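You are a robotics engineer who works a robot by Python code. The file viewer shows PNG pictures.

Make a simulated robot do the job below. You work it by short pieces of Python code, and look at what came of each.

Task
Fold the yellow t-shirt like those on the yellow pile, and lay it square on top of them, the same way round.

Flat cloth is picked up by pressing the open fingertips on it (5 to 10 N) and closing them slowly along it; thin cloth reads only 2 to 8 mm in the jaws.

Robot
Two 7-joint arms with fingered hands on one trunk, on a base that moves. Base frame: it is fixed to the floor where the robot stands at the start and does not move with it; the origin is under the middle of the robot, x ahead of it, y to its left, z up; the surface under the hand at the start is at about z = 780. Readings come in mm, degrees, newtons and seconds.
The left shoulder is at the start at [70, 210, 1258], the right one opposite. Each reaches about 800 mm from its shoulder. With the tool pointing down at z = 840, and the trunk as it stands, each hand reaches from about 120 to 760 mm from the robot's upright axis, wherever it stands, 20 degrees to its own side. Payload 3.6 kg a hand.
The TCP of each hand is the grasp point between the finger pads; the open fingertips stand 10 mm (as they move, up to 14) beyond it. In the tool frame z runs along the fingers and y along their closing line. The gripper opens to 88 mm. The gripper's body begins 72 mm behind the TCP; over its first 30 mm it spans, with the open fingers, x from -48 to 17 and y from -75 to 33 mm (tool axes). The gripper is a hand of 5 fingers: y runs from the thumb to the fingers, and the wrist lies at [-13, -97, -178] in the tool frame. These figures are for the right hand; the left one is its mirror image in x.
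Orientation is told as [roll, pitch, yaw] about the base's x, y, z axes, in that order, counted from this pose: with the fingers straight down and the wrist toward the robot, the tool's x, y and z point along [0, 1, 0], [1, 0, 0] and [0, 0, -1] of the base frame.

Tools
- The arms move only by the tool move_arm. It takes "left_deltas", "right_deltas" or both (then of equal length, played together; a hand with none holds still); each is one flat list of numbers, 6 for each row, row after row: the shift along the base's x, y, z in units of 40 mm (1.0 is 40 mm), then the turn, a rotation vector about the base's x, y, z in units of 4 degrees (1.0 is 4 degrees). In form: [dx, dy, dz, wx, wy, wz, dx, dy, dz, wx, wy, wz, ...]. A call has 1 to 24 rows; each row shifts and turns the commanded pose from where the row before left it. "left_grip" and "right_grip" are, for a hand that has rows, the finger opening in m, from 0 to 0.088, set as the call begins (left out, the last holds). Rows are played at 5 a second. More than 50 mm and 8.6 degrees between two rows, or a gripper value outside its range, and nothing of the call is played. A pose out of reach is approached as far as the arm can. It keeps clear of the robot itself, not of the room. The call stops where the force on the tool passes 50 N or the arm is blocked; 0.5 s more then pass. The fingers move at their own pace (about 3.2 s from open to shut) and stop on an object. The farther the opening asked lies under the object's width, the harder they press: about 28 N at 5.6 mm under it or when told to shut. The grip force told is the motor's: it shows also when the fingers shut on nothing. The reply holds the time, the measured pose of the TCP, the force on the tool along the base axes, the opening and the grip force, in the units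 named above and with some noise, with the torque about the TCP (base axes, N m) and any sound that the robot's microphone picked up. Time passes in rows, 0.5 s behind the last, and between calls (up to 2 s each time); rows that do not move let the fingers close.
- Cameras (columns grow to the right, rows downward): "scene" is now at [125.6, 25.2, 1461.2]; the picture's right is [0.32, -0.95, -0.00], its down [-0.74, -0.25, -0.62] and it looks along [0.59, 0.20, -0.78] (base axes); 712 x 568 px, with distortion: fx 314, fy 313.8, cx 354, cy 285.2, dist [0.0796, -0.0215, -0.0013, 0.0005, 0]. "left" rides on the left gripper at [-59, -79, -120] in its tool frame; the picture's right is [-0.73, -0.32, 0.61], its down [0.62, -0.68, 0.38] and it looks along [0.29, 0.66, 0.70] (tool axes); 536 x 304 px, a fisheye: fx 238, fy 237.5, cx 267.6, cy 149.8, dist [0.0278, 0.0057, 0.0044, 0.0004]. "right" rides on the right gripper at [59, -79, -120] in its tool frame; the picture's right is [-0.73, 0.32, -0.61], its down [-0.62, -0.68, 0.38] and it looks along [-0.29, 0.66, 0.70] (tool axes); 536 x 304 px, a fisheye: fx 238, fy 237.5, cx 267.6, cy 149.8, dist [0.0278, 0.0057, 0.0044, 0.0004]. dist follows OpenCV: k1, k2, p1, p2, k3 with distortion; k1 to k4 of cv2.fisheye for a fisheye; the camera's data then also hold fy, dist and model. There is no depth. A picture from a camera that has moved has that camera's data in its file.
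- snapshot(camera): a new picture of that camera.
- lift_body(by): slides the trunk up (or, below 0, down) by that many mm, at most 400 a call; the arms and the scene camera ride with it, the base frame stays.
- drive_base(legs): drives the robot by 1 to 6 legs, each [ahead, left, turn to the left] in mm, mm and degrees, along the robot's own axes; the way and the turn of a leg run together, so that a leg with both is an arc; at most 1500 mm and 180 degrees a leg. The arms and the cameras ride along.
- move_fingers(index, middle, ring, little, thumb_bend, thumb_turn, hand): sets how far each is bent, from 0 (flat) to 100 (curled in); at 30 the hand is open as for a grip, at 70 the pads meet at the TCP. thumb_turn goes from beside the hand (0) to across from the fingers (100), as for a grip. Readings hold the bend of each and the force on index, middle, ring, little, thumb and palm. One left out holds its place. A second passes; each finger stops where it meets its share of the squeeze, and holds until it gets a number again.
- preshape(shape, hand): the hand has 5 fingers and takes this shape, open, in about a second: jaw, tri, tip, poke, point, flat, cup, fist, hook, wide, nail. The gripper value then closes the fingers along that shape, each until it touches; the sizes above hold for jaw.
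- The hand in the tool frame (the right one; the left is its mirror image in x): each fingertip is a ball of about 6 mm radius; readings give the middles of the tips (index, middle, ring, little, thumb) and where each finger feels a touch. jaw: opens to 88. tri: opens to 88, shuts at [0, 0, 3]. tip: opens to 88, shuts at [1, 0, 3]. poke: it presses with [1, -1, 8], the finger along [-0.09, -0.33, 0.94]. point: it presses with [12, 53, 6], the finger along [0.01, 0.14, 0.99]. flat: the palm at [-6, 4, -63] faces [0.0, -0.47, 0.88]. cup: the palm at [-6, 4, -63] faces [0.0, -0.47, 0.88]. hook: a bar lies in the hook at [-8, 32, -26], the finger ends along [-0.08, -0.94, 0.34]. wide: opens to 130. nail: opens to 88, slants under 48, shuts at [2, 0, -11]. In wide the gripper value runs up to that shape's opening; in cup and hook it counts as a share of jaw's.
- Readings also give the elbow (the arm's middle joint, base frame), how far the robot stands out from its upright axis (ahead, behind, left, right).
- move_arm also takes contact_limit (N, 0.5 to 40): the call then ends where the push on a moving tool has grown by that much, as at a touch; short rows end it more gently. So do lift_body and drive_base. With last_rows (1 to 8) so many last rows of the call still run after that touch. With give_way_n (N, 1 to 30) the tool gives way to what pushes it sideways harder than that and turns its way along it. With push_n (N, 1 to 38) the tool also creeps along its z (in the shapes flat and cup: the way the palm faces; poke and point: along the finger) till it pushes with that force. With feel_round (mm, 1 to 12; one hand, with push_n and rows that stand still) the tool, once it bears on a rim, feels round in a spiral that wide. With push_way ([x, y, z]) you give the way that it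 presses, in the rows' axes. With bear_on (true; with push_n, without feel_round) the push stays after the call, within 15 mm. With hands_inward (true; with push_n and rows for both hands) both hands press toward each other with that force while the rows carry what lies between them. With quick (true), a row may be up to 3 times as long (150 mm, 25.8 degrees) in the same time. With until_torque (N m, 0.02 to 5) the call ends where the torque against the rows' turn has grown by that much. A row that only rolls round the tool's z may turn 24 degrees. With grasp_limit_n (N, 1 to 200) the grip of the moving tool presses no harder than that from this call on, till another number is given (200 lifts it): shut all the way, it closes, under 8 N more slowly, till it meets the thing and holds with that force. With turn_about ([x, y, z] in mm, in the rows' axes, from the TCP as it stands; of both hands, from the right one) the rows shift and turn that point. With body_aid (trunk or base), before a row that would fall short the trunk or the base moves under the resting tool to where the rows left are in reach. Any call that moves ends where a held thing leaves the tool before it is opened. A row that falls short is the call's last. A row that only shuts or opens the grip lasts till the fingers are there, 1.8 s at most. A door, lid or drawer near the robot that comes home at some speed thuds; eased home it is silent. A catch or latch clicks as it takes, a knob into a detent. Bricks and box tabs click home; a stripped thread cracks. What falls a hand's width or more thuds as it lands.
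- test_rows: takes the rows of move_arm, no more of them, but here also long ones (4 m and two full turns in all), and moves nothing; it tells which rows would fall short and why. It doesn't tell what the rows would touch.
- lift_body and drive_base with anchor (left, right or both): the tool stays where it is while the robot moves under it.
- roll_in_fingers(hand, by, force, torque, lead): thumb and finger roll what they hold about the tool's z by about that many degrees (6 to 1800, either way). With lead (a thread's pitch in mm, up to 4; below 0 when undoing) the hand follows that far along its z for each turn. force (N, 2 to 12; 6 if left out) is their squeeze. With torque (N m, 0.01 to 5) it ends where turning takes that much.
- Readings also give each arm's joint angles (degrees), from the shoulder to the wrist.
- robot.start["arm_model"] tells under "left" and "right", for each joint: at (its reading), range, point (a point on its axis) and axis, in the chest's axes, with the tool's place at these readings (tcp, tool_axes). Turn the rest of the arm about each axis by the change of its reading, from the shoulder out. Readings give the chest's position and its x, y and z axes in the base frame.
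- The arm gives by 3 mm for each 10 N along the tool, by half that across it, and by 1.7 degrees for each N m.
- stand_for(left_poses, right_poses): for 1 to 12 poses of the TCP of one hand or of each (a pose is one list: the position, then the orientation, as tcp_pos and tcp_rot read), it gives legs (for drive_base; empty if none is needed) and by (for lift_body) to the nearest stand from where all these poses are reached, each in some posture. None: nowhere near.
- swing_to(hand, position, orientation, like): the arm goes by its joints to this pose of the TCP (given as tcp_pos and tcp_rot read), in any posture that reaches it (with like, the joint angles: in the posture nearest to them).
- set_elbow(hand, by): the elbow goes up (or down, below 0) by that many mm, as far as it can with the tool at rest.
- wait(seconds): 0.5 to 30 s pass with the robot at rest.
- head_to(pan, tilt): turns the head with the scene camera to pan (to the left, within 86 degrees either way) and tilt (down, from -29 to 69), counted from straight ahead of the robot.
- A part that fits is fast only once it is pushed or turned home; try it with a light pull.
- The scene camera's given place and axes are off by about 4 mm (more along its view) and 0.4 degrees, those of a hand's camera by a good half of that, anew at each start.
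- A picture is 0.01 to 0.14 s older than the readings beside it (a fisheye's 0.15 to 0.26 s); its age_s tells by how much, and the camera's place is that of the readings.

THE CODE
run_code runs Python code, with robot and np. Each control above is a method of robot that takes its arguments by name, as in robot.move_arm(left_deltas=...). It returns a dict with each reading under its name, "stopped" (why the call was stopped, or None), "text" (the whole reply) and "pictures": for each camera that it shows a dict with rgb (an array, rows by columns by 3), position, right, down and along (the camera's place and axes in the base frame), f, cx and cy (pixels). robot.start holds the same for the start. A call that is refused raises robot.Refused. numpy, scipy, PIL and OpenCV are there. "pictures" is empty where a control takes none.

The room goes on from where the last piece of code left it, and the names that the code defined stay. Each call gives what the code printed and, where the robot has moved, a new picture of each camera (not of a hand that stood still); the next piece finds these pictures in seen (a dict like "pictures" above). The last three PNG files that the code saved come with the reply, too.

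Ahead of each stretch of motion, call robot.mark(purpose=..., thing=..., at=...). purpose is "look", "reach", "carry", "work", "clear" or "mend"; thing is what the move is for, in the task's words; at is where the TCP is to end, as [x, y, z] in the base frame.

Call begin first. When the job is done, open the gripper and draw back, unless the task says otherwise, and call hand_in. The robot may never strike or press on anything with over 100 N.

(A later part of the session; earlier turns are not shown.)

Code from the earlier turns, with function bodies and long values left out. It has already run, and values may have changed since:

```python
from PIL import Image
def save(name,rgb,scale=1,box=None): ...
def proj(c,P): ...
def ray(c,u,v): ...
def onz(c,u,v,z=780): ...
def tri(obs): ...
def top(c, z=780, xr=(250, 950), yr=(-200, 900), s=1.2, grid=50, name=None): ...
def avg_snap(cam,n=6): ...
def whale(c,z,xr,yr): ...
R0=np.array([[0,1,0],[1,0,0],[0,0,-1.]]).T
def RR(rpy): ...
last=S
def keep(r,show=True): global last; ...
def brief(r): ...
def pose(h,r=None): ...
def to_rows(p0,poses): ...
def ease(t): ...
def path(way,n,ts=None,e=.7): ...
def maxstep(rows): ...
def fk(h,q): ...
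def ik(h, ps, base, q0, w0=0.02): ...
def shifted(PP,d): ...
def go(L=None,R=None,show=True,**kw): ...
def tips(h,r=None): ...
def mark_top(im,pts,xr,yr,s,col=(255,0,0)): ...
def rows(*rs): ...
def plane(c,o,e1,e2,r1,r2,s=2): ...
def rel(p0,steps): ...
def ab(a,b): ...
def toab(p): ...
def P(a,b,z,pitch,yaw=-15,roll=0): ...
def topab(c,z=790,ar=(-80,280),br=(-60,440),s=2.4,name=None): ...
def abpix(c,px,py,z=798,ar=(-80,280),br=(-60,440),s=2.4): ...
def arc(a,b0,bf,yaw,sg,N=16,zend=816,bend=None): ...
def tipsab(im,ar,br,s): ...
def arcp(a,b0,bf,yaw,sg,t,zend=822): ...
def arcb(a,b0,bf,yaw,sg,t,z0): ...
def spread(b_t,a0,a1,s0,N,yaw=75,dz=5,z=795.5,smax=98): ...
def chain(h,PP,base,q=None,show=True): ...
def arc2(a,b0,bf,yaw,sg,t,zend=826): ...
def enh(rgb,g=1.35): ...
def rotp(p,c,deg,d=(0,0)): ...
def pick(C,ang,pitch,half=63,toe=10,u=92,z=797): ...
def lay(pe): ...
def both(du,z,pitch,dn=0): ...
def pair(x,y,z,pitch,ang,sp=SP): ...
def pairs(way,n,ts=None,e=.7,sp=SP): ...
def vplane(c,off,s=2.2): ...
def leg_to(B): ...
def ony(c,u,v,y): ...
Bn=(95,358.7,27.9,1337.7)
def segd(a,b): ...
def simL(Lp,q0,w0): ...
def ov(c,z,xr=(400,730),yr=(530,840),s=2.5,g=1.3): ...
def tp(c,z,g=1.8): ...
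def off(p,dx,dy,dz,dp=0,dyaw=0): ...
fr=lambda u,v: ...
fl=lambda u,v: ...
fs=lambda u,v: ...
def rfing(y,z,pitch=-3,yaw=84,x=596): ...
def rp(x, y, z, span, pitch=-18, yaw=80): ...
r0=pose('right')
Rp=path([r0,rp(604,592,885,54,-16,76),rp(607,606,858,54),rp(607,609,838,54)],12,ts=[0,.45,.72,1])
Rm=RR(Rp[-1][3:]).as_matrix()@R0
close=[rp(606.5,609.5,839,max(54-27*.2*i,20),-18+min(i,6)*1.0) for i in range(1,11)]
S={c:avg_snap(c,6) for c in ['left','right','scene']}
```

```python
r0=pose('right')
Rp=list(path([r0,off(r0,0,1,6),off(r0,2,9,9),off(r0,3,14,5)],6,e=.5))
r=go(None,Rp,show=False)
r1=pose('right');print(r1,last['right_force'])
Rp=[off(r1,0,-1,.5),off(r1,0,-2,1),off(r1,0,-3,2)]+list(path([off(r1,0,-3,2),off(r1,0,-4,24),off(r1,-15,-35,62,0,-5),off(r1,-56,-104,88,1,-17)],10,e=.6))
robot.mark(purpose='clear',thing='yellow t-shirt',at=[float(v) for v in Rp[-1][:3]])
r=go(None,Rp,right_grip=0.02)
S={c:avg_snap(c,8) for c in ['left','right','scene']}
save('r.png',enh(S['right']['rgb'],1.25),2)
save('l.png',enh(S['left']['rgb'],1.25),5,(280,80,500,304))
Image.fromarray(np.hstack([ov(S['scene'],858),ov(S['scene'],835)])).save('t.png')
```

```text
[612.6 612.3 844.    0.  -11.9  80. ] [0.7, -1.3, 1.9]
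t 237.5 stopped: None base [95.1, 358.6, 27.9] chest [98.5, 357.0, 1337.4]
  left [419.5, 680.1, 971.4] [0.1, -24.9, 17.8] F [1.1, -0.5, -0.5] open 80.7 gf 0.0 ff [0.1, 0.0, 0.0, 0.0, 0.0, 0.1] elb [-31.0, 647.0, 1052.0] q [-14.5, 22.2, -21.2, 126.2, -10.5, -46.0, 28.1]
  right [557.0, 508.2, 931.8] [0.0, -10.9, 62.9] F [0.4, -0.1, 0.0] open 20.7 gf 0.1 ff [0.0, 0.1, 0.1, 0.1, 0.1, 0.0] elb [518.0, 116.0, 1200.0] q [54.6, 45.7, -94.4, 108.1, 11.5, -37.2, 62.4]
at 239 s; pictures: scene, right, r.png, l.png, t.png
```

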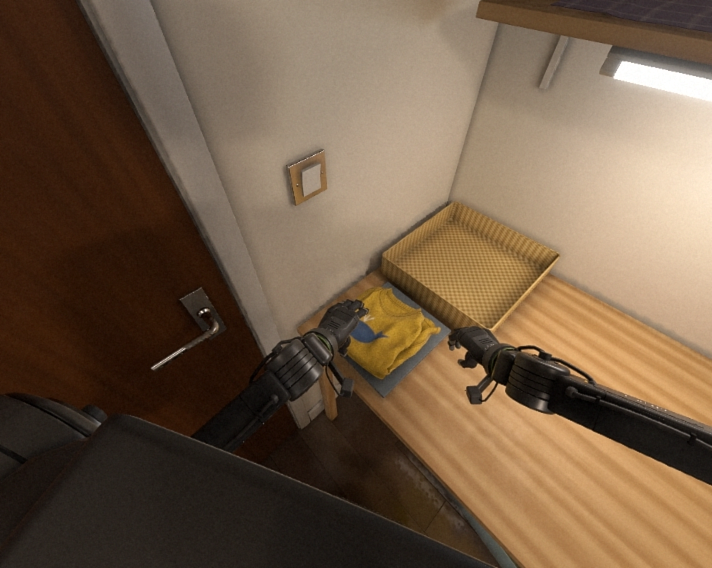

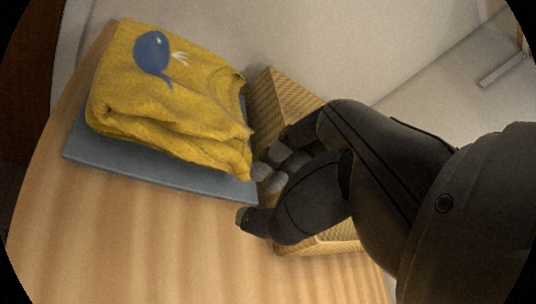

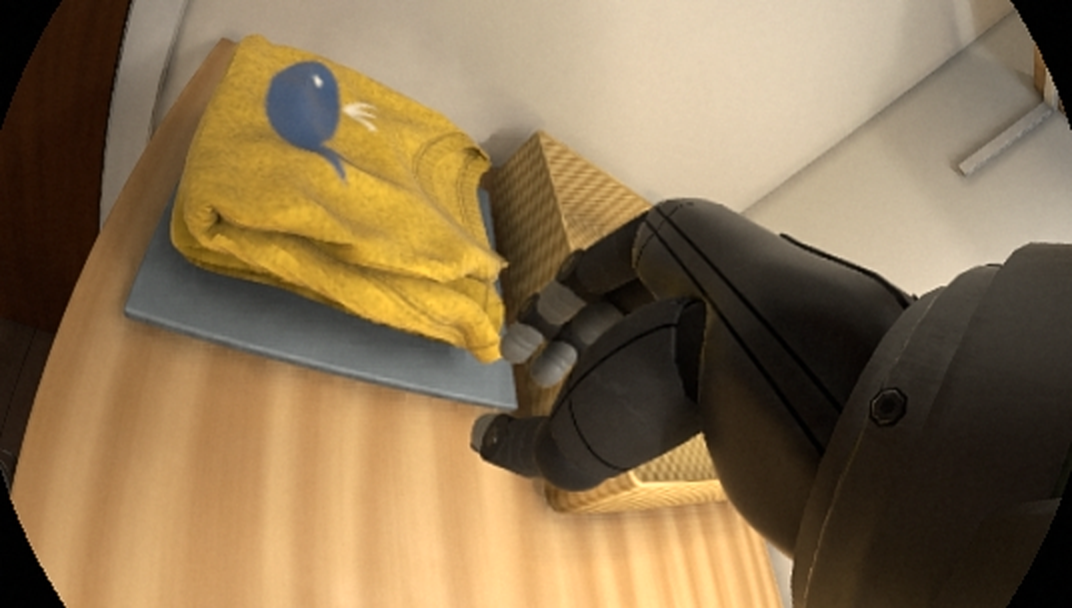

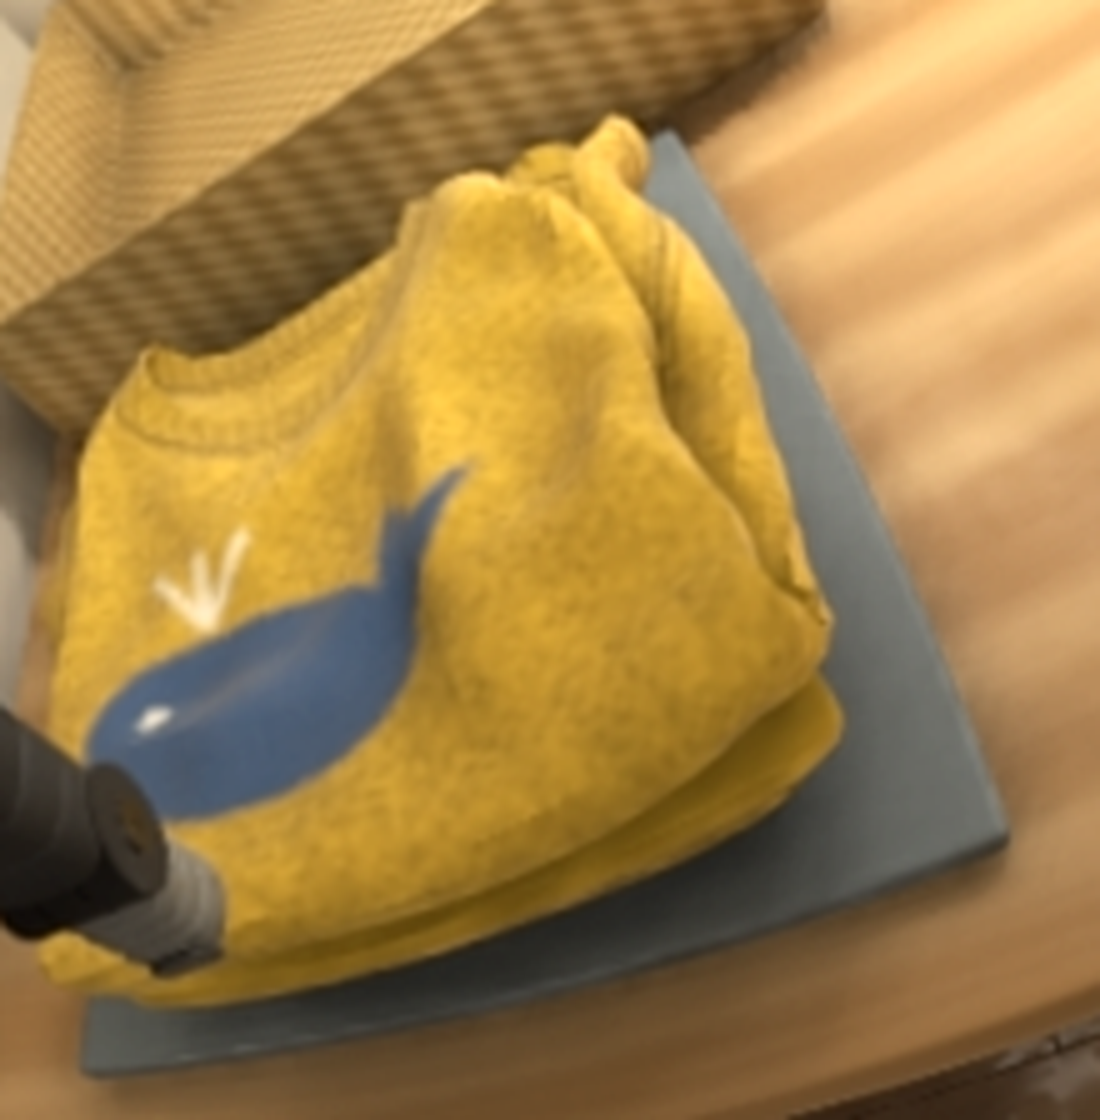

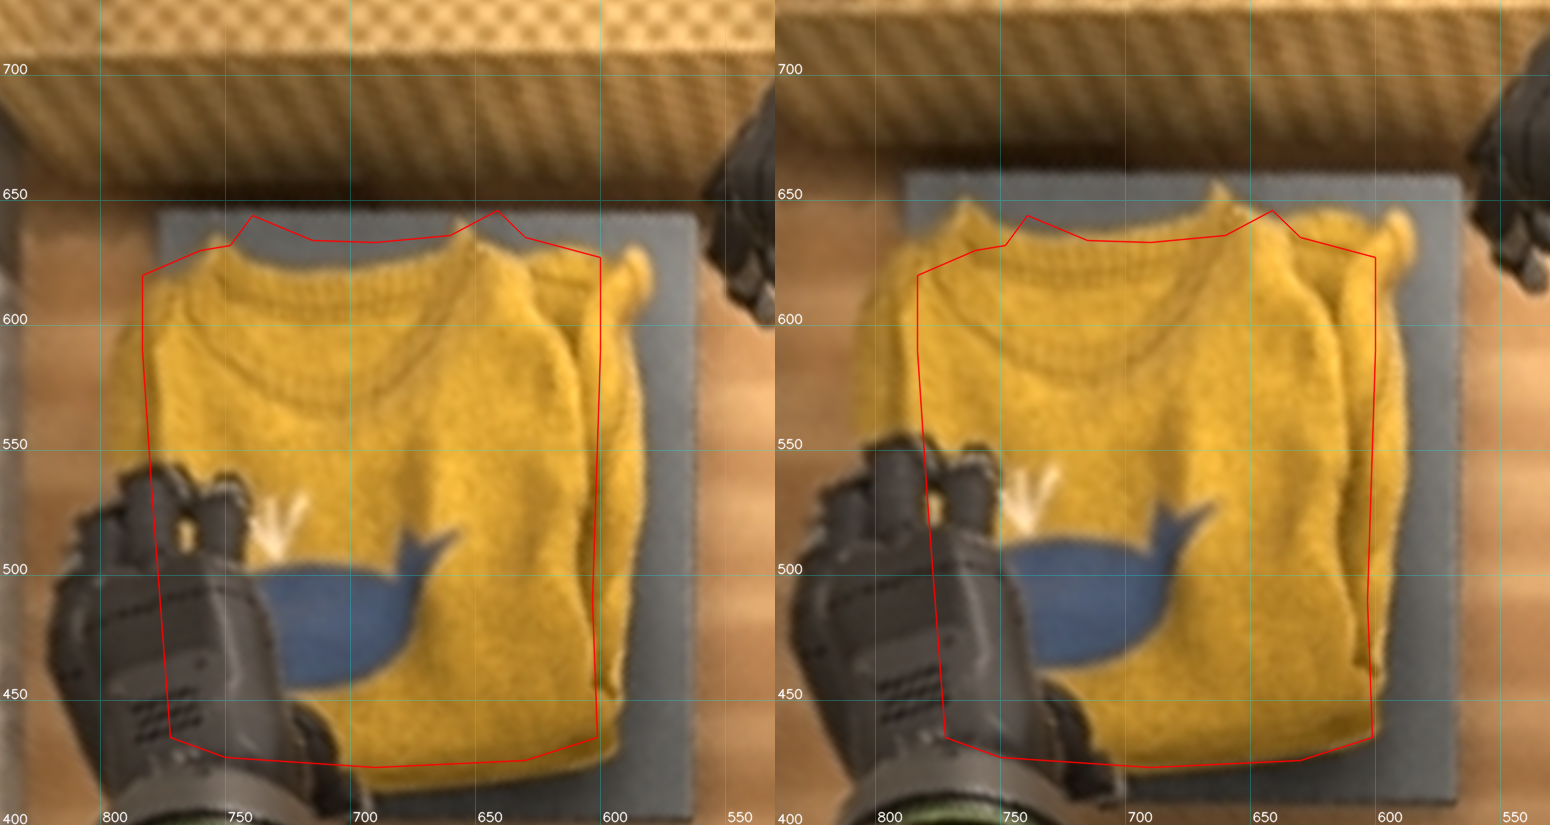

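```python
l0=pose('left');r0=pose('right')
Lp=path([l0,off(l0,-20,-95,45,-2,10)],12)
Rp=path([r0,off(r0,-55,-120,70,-8,-18)],12)
dl=to_rows(l0,Lp);dr=to_rows(r0,Rp)
tr=robot.test_rows(left_deltas=dl,right_deltas=dr)['text'].split('\n')[0];print(tr)
chk=[simL(Lp,last['left_joint angles'],w) for w in (.04,.15)];print(chk)
if tr.startswith('every') and min(k[0] for k in chk)>110:
    robot.mark(purpose='clear',thing='yellow t-shirt',at=[float(v) for v in Rp[-1][:3]])
    r=go(Lp,Rp,left_grip=0.088,right_grip=0.088)
    S={c:avg_snap(c,8) for c in ['left','right','scene']}
    save('s.png',enh(S['scene']['rgb'],1.3),5,(290,190,570,420))
    save('r.png',enh(S['right']['rgb'],1.25),2)
    Image.fromarray(np.hstack([ov(S['scene'],858),ov(S['scene'],835)])).save('t.png')
```

```text
every row is in reach
[(198, 643, -46, [-25.0, 3.0, -35.0, 135.0, -43.0, -55.0, 33.0]), (198, 643, -46, [-26.0, 2.0, -34.0, 135.0, -43.0, -54.0, 31.0])]
t 243.7 stopped: None base [95.1, 358.6, 27.9] chest [98.0, 355.7, 1338.0]
  left [399.9, 584.1, 1016.4] [0.1, -26.7, 27.6] F [1.1, 0.1, -0.6] open 80.7 gf 0.0 ff [0.1, 0.0, 0.1, 0.0, 0.0, 0.0] elb [-28.0, 572.0, 1043.0] q [-19.1, 10.8, -39.5, 135.0, -43.6, -62.0, 40.1]
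  right [502.0, 388.2, 1001.4] [0.2, -18.8, 45.0] F [-0.1, 0.5, -1.0] open 87.7 gf 0.0 ff [0.0, 0.1, 0.0, 0.0, 0.0, 0.1] elb [460.0, -0.0, 1227.0] q [36.5, 68.5, -86.8, 140.4, -16.9, -58.2, 84.5]
at 245 s; pictures: scene, right, left, s.png, r.png, t.png
```

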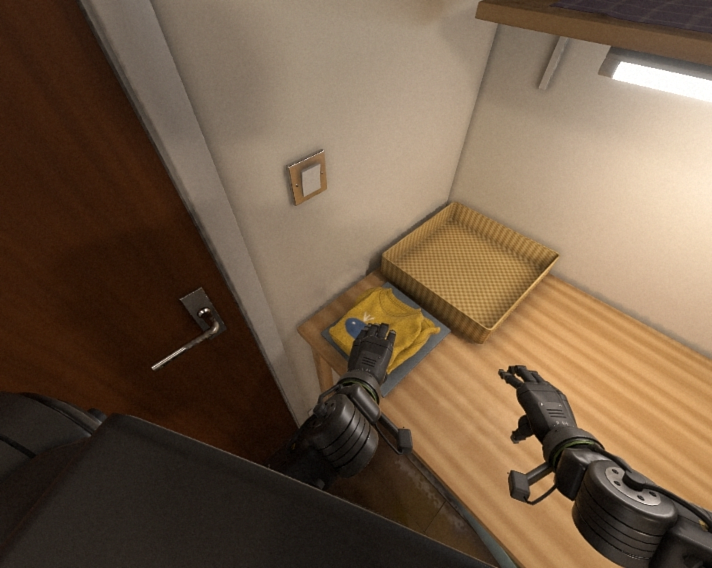

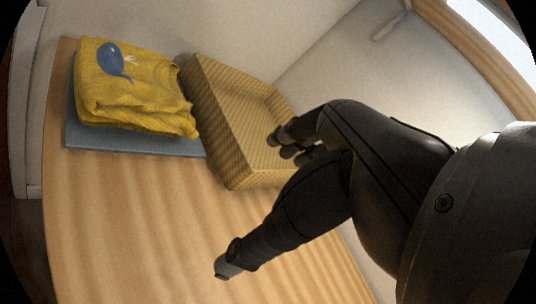

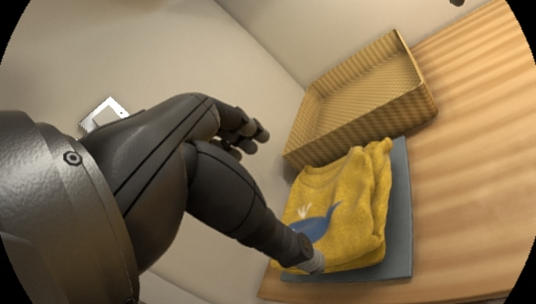

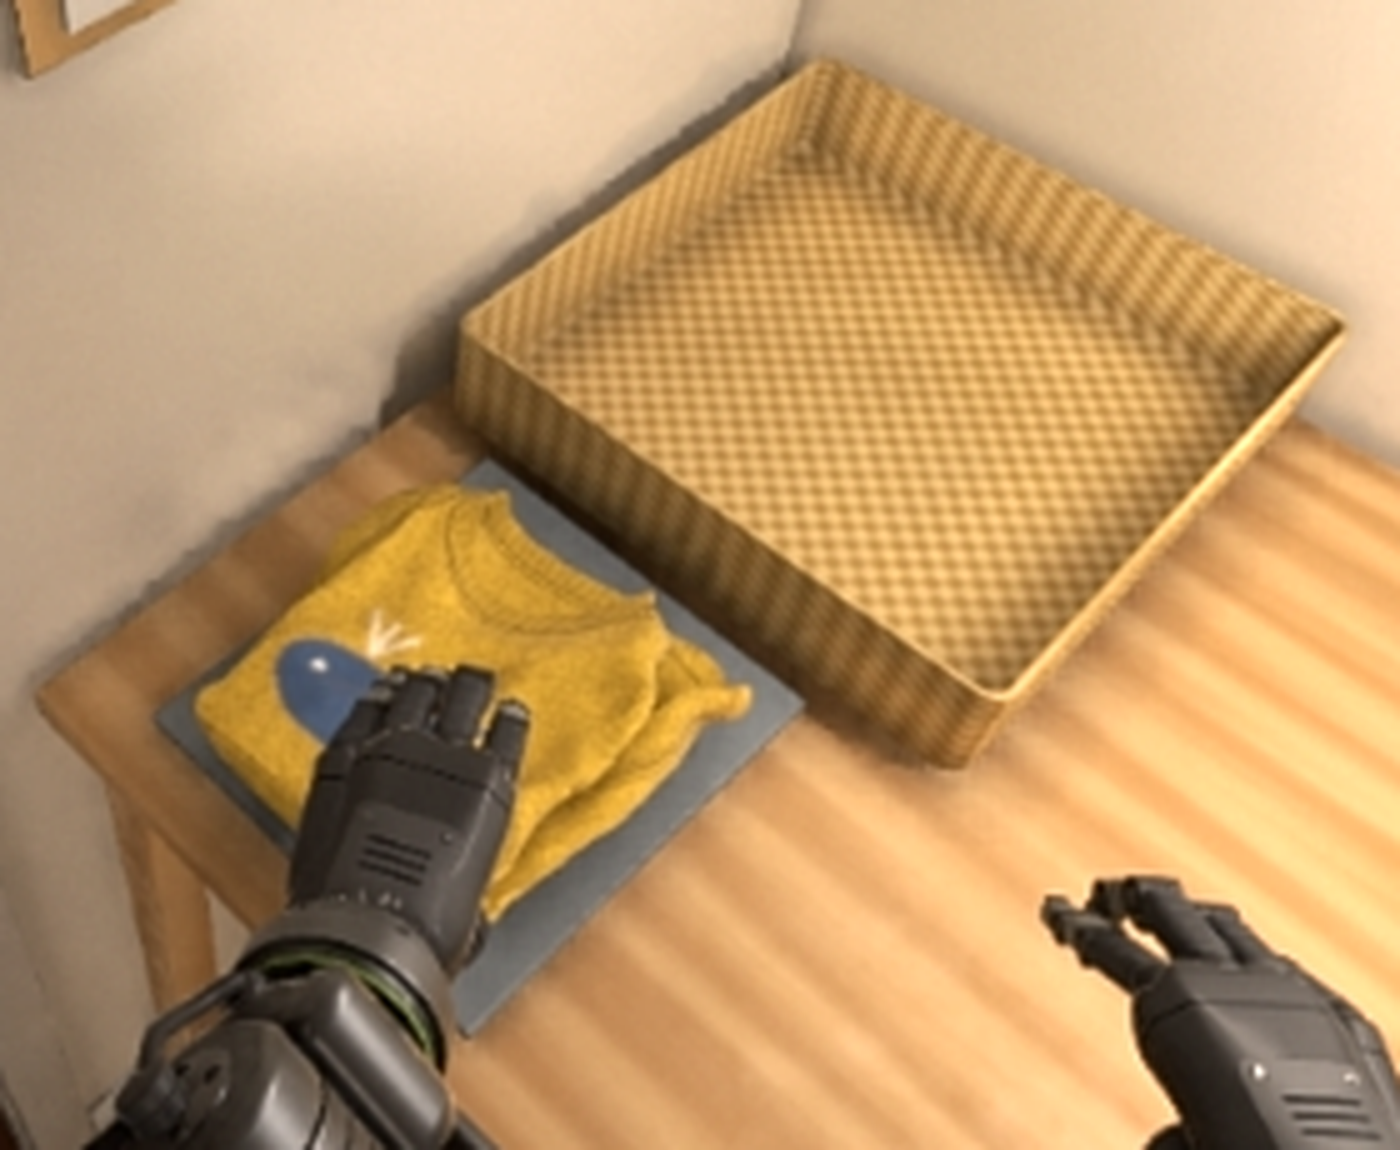

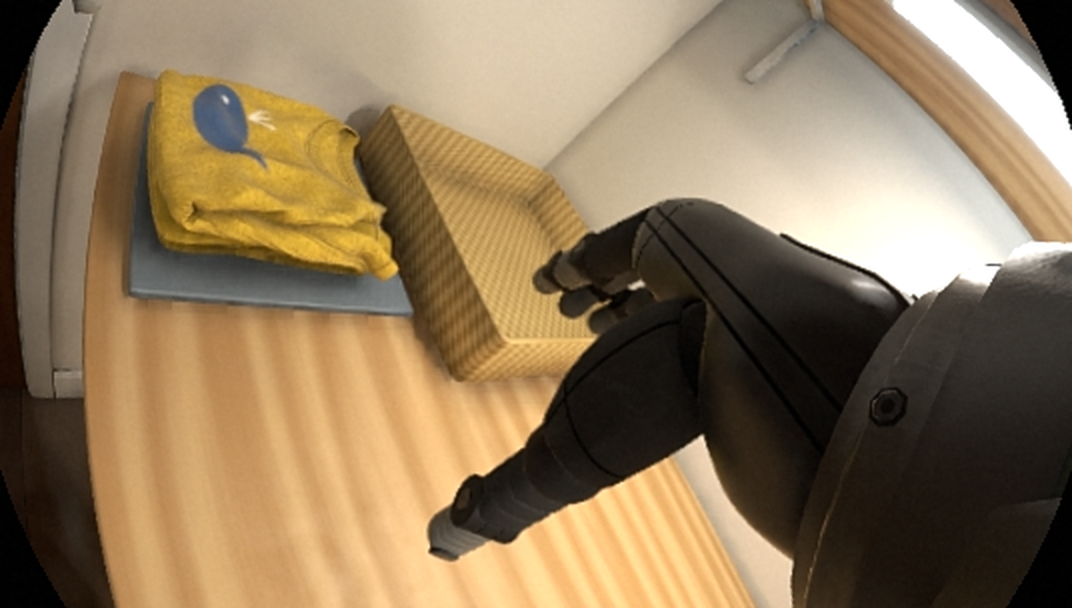

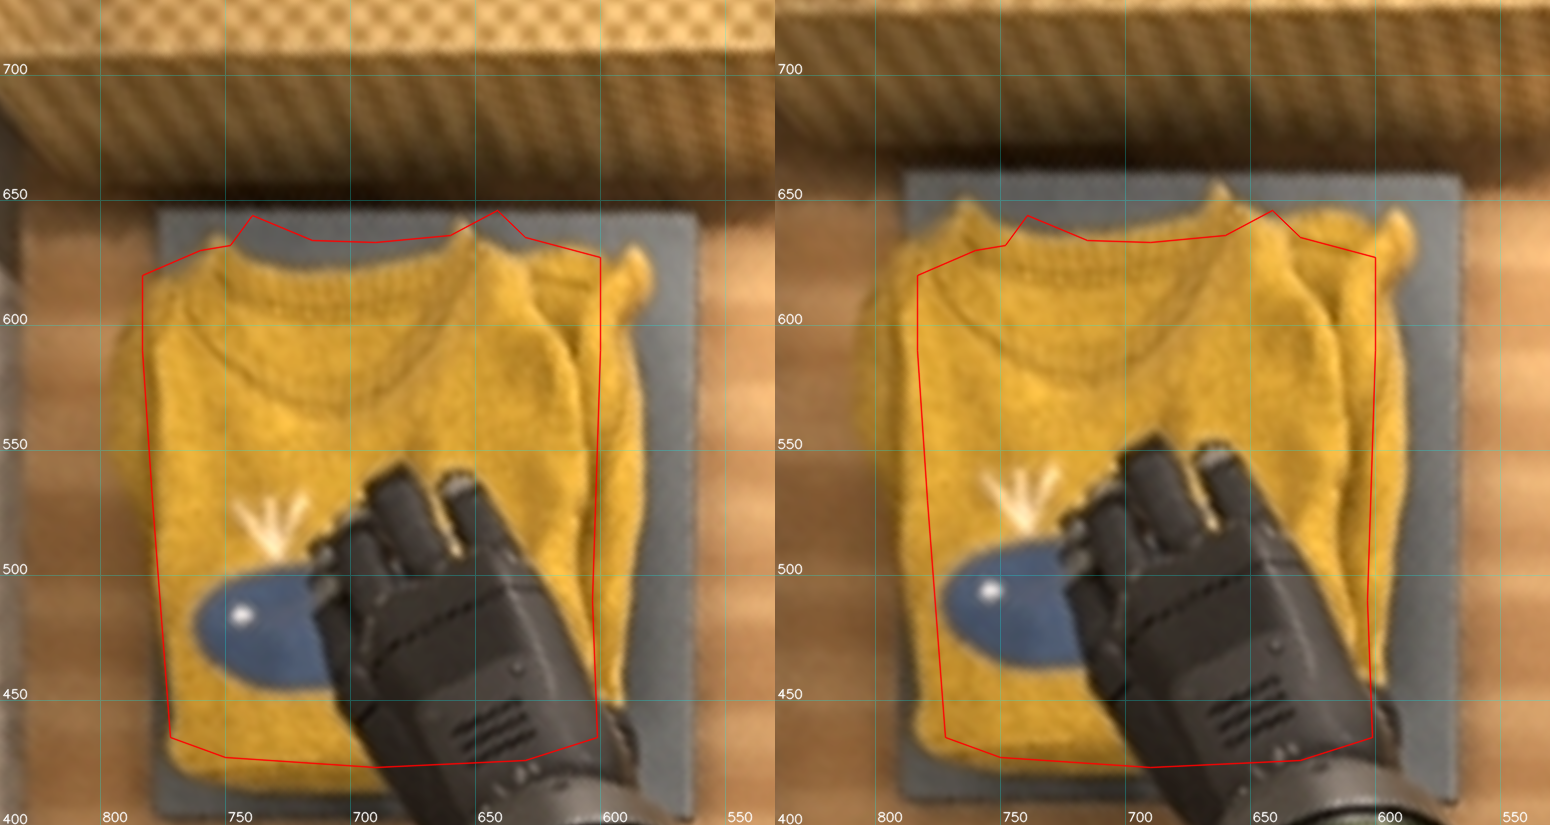

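Request:
hand_in()

```text
Handed in.
```

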